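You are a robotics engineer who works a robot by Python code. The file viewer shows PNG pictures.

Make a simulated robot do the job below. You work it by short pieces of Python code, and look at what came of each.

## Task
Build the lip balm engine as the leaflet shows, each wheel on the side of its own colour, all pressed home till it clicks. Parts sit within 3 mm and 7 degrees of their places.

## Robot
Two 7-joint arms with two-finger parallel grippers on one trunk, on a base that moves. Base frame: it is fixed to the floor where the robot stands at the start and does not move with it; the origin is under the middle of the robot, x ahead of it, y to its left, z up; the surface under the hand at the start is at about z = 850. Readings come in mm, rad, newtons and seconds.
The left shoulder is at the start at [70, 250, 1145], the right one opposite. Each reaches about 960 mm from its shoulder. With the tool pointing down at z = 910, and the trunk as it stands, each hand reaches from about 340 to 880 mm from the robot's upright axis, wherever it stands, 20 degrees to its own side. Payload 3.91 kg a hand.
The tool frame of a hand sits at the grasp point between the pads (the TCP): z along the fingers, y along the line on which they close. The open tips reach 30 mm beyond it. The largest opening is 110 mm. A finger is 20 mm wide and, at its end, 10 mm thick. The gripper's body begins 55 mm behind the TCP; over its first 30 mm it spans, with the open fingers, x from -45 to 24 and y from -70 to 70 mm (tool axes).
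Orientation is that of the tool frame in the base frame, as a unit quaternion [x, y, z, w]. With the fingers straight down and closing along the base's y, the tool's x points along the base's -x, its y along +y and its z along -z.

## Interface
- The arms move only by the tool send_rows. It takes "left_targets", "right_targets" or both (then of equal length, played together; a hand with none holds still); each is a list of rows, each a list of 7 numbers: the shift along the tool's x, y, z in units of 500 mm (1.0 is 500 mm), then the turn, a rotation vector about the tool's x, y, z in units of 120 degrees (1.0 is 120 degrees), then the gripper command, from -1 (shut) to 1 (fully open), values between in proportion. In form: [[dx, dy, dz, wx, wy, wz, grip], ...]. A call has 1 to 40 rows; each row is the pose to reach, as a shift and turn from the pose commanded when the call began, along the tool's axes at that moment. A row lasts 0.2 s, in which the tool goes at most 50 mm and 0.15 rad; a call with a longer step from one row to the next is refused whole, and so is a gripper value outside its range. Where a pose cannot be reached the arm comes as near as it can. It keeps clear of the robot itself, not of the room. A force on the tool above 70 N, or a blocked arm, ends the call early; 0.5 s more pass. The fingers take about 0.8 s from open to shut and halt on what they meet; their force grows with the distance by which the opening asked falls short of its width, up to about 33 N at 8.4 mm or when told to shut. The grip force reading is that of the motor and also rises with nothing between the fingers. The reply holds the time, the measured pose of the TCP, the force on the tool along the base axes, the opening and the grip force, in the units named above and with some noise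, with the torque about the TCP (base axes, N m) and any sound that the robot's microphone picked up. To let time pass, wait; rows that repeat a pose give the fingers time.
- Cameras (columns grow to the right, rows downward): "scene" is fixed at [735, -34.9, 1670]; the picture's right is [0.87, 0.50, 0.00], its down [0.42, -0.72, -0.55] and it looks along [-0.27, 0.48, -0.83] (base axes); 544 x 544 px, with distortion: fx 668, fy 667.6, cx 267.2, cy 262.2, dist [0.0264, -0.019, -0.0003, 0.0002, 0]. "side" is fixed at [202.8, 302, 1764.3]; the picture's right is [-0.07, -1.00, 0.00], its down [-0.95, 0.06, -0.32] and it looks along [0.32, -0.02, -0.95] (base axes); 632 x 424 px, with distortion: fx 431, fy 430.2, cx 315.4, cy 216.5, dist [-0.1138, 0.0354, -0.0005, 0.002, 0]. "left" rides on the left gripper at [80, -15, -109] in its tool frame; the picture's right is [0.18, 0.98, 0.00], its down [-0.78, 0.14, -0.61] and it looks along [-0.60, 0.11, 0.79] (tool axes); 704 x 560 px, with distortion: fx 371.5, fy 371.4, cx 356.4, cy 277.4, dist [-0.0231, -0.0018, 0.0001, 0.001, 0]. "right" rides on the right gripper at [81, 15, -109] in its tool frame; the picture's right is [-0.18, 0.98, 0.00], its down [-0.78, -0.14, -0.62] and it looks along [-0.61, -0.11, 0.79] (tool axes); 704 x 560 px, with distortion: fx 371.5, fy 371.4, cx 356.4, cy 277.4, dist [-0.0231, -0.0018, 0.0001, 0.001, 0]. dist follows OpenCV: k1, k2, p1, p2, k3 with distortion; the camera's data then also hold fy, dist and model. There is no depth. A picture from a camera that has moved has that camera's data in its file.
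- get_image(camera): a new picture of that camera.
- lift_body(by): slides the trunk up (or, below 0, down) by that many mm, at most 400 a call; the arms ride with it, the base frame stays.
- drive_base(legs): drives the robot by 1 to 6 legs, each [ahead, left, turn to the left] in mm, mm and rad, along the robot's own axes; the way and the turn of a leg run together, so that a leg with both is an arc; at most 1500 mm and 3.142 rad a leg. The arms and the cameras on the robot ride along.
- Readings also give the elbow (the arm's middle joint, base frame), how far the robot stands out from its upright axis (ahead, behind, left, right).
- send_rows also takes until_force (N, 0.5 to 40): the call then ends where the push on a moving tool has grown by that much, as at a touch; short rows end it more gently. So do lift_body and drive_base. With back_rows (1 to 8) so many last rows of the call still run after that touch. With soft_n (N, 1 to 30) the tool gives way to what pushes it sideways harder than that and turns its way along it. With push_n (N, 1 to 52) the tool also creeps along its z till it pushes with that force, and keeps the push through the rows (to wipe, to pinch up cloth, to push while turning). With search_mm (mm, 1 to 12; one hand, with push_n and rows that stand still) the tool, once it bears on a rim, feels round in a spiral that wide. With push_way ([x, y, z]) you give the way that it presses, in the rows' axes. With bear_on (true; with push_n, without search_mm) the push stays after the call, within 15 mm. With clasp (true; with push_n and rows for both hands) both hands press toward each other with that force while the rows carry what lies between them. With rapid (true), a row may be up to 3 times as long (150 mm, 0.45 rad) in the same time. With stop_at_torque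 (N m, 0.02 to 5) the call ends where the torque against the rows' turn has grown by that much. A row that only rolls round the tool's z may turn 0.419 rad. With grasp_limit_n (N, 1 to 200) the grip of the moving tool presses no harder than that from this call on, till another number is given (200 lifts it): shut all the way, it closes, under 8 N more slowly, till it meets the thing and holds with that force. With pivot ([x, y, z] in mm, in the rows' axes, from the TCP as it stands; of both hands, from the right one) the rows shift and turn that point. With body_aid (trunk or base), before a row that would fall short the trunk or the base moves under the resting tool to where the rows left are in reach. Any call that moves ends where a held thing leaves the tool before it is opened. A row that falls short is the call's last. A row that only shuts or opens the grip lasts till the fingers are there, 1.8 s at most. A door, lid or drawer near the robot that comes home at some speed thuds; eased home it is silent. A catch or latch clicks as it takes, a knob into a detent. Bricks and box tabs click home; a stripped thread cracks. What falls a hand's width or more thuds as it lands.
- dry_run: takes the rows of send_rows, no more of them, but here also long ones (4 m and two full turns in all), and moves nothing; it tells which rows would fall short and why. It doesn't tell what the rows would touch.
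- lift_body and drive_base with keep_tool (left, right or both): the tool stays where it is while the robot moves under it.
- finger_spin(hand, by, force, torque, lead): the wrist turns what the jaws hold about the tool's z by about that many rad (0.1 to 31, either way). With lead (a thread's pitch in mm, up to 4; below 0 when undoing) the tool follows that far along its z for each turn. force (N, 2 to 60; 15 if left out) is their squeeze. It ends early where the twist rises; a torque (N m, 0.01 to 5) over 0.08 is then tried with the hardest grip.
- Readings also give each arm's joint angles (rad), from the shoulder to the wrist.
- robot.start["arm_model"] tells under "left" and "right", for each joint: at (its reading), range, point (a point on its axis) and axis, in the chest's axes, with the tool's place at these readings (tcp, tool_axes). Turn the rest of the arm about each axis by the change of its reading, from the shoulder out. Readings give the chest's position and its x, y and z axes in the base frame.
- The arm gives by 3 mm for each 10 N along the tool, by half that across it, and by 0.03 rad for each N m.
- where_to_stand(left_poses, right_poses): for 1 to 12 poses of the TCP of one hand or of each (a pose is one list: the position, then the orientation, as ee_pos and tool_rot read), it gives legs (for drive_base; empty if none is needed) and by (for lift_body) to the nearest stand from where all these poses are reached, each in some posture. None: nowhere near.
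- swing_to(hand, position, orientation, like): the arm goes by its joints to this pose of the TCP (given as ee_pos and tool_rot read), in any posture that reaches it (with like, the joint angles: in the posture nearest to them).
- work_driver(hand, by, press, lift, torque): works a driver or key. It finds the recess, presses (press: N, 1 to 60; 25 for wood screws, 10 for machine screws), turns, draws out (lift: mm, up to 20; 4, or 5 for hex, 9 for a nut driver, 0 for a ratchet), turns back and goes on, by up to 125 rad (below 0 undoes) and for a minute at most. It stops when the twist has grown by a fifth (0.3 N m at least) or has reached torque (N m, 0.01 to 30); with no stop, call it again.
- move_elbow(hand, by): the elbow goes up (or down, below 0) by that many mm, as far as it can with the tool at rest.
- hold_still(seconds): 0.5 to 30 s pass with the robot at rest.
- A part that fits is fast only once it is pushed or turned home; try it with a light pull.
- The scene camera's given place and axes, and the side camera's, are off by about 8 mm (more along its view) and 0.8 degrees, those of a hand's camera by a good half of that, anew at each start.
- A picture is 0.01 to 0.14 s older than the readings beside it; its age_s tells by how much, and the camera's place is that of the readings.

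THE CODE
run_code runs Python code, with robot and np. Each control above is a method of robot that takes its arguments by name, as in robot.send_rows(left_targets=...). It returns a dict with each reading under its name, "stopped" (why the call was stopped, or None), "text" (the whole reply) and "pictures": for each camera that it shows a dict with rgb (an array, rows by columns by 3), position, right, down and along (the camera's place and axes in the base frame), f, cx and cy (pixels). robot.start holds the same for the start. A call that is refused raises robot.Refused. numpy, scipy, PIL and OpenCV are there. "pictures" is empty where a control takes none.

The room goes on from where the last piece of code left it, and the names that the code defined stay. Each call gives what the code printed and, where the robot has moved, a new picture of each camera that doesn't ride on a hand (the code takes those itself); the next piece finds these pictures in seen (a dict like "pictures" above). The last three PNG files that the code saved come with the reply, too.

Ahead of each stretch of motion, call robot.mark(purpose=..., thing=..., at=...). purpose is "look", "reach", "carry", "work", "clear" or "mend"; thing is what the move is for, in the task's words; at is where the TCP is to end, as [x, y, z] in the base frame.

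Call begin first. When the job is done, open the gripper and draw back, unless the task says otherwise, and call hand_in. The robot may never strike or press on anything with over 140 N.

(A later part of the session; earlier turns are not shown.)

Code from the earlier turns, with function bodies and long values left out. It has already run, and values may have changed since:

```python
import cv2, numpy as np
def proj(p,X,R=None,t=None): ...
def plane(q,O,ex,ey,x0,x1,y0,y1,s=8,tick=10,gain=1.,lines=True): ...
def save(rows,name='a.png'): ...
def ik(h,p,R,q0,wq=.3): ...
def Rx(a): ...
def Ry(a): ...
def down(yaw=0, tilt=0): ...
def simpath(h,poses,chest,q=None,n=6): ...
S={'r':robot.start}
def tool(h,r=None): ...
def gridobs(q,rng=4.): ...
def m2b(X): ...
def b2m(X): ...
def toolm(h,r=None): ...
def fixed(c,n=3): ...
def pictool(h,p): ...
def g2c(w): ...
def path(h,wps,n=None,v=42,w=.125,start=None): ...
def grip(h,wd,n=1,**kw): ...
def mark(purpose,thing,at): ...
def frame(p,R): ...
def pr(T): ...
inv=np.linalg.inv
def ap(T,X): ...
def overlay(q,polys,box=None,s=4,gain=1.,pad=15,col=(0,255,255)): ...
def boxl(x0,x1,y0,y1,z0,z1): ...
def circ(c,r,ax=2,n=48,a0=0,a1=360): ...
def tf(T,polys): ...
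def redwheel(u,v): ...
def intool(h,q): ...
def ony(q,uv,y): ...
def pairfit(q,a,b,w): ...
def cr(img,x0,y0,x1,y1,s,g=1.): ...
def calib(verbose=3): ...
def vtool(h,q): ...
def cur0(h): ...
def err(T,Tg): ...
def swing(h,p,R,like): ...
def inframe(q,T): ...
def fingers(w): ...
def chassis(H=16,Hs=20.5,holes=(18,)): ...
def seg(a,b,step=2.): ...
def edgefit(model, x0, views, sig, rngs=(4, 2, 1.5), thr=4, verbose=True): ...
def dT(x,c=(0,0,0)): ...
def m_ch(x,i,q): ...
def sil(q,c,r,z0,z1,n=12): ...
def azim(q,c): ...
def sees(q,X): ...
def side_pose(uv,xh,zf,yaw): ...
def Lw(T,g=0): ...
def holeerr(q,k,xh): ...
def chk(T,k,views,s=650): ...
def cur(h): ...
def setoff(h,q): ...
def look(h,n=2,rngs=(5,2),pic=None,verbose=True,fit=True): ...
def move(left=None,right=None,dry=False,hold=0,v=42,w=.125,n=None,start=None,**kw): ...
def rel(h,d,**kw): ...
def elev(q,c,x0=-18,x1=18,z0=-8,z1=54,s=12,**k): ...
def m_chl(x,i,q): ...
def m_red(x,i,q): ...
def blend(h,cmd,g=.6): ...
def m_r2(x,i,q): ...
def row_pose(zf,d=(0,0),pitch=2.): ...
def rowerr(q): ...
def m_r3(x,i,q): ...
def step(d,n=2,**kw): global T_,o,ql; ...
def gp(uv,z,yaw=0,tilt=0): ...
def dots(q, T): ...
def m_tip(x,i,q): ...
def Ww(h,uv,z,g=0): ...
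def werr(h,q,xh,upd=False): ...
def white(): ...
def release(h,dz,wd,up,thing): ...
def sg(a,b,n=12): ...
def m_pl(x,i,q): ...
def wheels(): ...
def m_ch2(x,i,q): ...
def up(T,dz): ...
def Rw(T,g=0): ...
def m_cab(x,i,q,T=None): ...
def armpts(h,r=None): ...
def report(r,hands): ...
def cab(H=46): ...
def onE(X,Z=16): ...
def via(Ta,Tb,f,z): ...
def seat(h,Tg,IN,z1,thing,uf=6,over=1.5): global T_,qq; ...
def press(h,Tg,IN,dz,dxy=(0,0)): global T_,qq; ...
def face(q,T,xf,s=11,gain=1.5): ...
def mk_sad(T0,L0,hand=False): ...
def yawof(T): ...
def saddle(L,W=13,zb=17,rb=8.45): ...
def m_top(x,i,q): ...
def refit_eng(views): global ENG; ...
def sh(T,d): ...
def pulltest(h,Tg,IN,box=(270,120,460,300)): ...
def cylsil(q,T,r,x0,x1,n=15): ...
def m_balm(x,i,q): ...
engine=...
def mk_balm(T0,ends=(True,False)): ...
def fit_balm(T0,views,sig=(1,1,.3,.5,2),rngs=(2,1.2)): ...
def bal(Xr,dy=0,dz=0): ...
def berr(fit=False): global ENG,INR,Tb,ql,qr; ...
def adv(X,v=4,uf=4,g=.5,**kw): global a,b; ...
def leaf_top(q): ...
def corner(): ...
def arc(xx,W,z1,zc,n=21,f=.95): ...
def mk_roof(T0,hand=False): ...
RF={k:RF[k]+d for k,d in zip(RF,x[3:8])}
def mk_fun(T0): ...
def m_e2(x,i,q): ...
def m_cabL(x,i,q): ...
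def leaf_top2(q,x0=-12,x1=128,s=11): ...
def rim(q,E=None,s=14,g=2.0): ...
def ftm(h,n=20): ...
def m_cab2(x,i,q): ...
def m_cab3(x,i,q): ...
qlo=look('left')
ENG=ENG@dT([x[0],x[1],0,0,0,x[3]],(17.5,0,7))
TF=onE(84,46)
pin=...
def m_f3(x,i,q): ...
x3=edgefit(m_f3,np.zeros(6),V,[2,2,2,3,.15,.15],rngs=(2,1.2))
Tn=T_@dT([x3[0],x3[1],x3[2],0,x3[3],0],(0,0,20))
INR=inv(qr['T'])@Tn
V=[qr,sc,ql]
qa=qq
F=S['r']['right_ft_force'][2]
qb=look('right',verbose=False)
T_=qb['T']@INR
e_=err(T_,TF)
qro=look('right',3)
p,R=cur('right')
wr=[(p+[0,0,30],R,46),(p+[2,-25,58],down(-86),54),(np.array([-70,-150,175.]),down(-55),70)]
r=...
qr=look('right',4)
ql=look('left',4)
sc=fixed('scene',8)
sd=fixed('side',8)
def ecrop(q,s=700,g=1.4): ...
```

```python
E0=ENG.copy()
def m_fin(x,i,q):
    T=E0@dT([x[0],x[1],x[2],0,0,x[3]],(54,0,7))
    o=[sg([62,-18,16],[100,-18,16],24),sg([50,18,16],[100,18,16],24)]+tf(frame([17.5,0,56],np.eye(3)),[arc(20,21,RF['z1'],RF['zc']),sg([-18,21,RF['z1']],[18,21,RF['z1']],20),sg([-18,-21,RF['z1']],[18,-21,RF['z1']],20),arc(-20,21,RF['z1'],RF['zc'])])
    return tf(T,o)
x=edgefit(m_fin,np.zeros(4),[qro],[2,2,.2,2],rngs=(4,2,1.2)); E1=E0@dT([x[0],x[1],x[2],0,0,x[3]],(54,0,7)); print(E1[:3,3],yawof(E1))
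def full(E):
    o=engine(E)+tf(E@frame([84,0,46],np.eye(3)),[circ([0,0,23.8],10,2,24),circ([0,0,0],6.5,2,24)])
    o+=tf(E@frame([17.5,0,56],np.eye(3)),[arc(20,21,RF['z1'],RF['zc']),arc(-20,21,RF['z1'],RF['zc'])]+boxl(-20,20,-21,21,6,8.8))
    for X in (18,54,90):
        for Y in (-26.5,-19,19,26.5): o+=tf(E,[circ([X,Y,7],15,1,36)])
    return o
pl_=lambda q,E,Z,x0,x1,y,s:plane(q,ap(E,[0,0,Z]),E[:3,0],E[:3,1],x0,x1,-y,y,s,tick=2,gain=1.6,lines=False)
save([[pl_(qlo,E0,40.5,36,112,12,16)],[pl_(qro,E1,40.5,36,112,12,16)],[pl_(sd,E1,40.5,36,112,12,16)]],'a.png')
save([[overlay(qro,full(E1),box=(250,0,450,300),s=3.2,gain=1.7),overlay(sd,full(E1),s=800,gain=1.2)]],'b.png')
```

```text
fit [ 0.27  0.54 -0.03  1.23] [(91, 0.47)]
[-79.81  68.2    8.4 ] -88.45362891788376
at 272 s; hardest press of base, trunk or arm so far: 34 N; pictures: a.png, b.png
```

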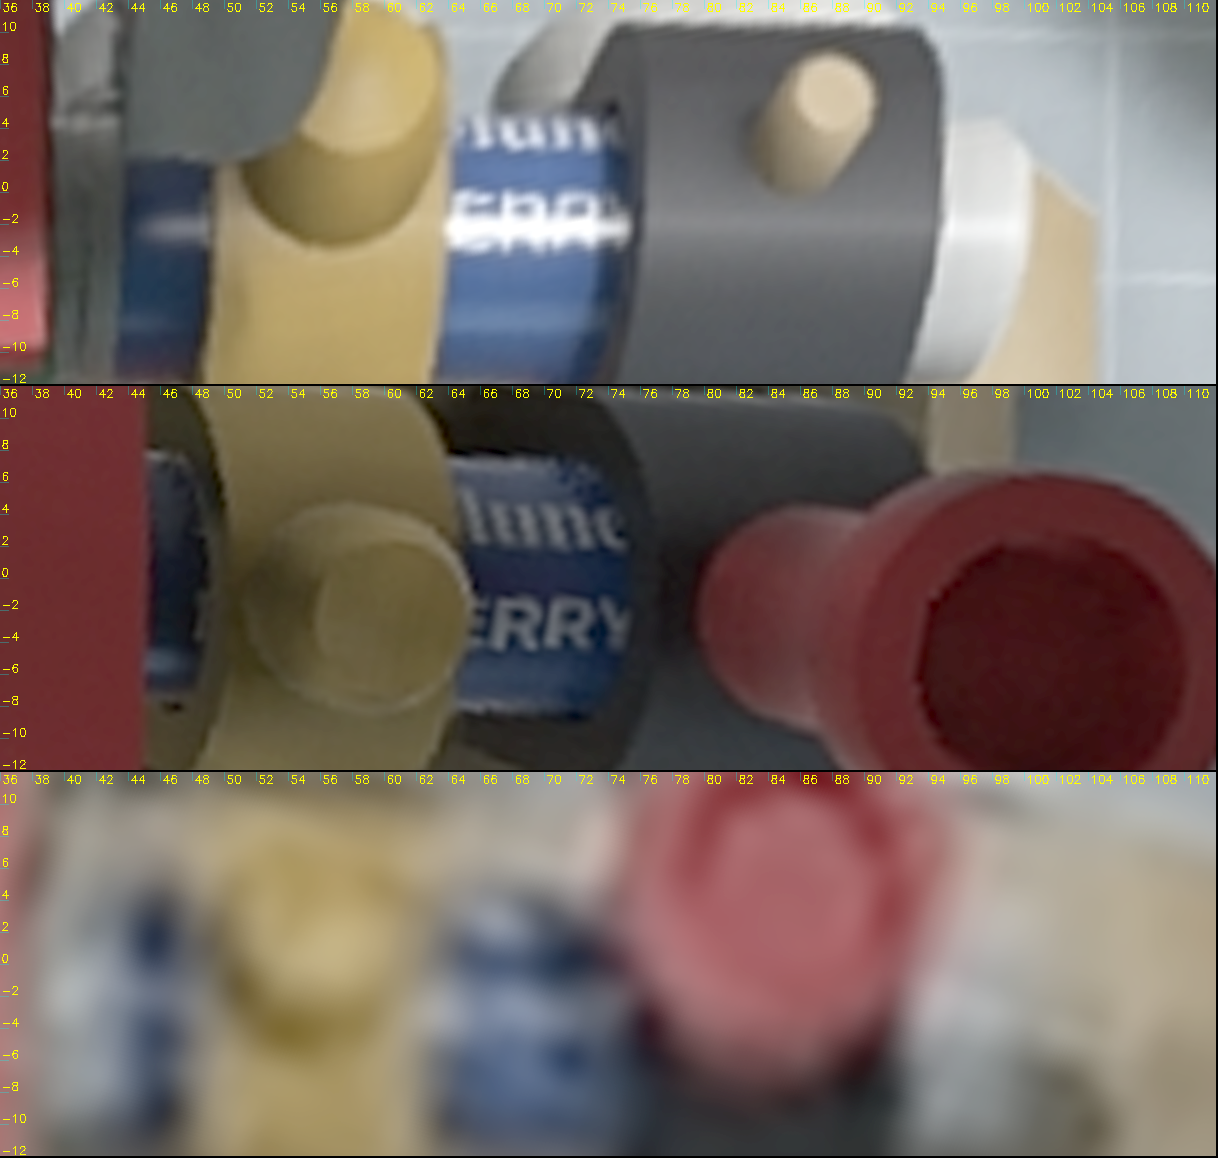

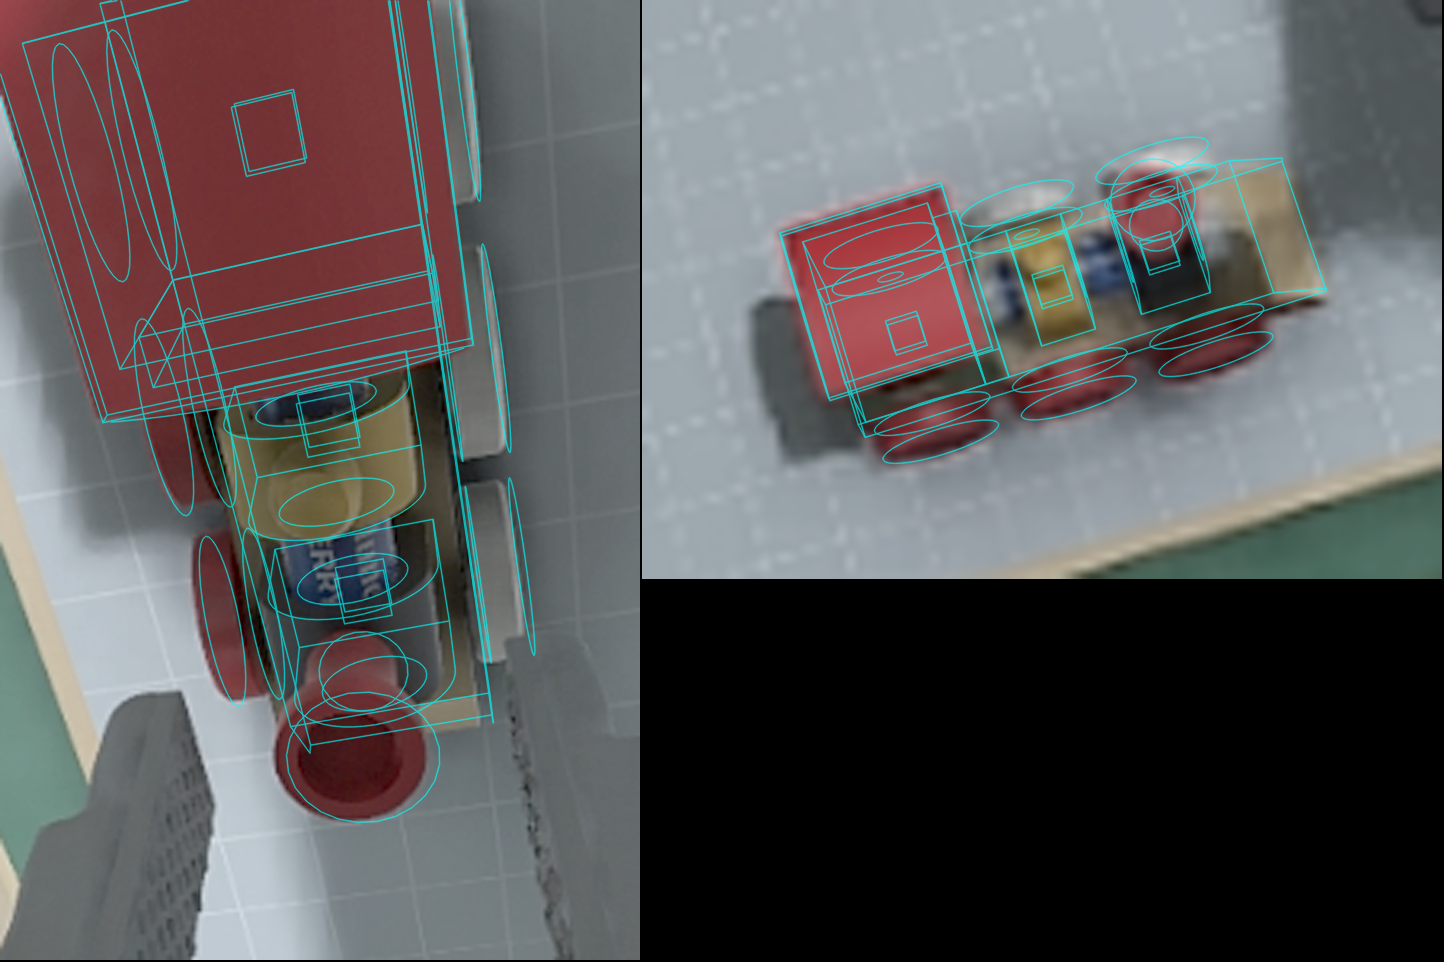

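```python
def m_fin(x,i,q):
    T=E0@dT([x[0],x[1],x[2],0,0,x[3]],(54,0,7))
    o=tf(frame([17.5,0,56],np.eye(3)),[arc(20,21,RF['z1'],RF['zc']),sg([-18,21,RF['z1']],[18,21,RF['z1']],20),sg([-18,-21,RF['z1']],[18,-21,RF['z1']],20)])+[sg([66,-18,16],[95,-18,16],24)]
    return tf(T,o)
x=edgefit(m_fin,np.zeros(4),[qro],[2,2,.2,2],rngs=(1.8,1.2)); E1=E0@dT([x[0],x[1],x[2],0,0,x[3]],(54,0,7)); print(E1[:3,3],yawof(E1))
T_=E1@frame([84,0,46],np.eye(3)); x3=edgefit(m_f3,np.zeros(6),[qro],[2,2,2,3,.05,.05],rngs=(2,1.2))
save([[overlay(qro,full(E1),box=(250,0,450,300),s=3.2,gain=1.7),overlay(sc,full(E1),s=900,gain=1.2)],[overlay(sd,full(E1),s=700,gain=1.2),overlay(ql,full(E1),s=600,gain=1.2)]],'b.png')
```

```text
fit [ 0.18 -0.32  0.24 -0.06] [(79, 0.16)]
[-79.44  68.31   8.67] -89.75077661893978
fit [-0.21 -0.14 -0.42  0.45 -0.03  0.03] [(61, 0.07)]
at 272 s; hardest press of base, trunk or arm so far: 34 N; pictures: b.png
```

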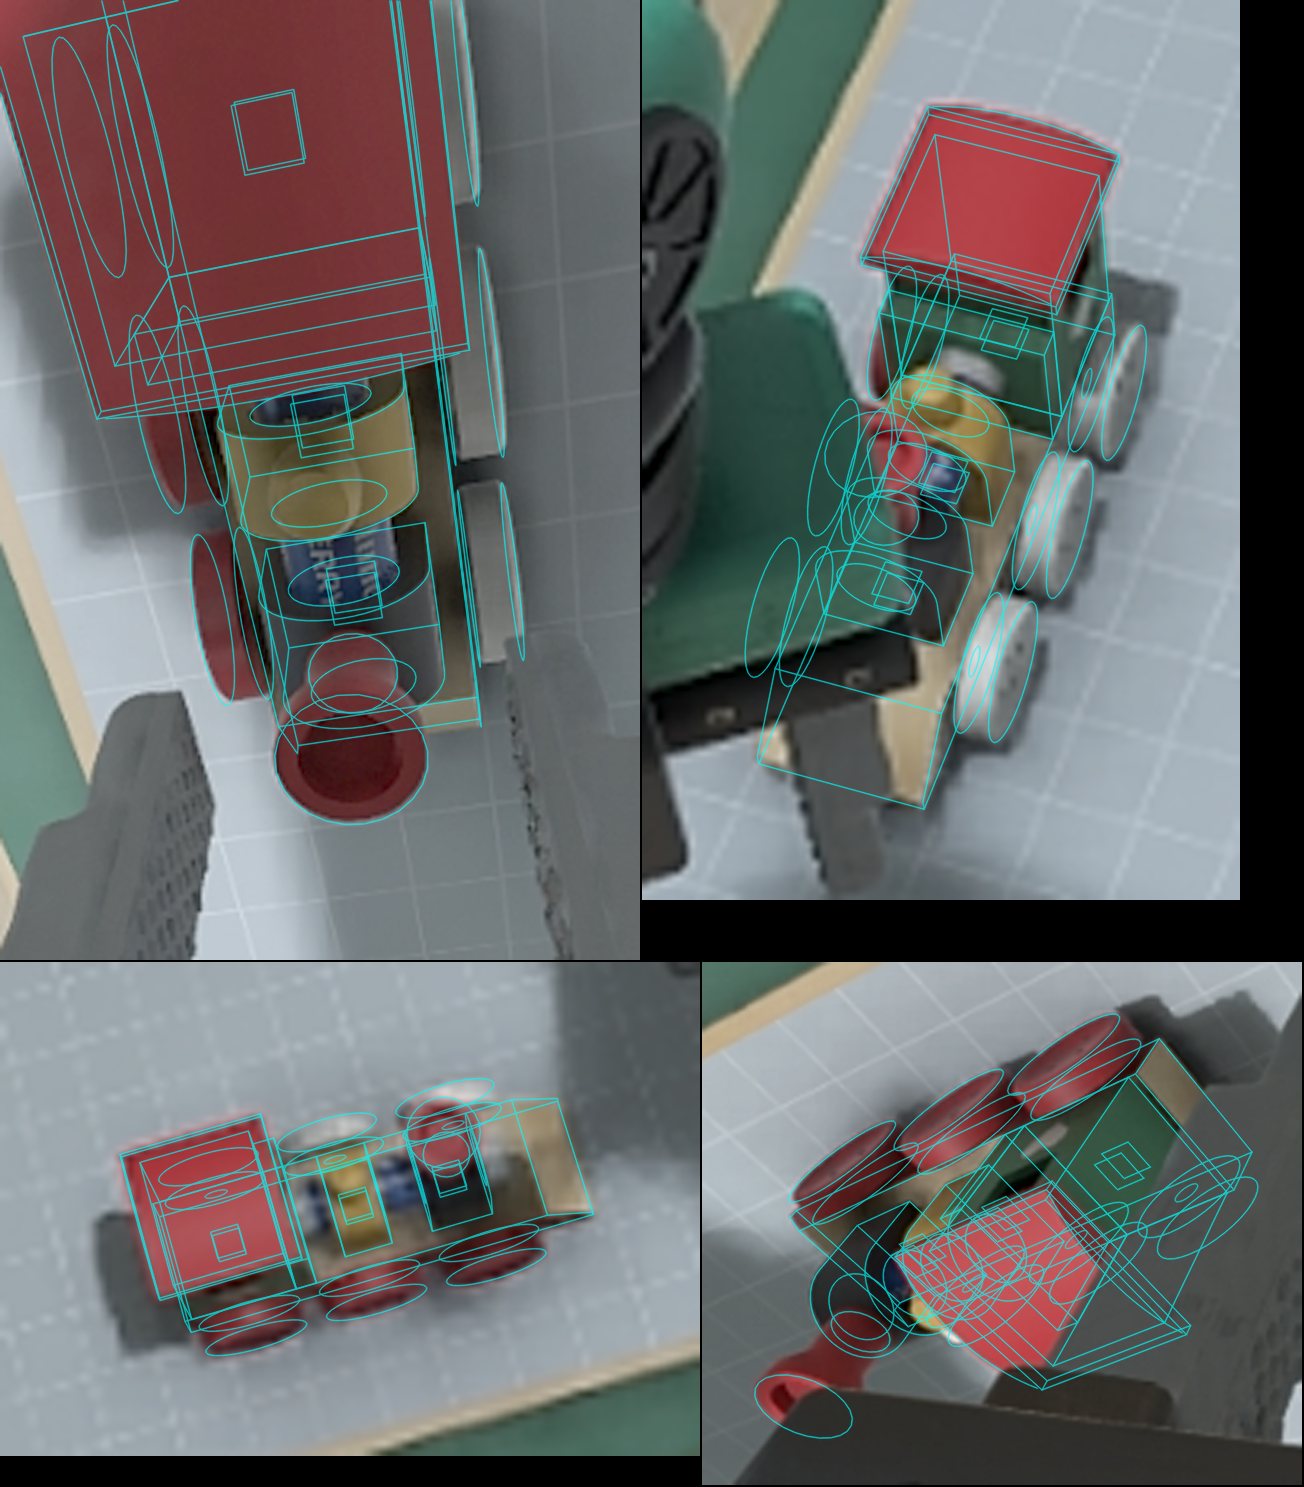

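Request:
hand_in()

```text
Handed in.
```

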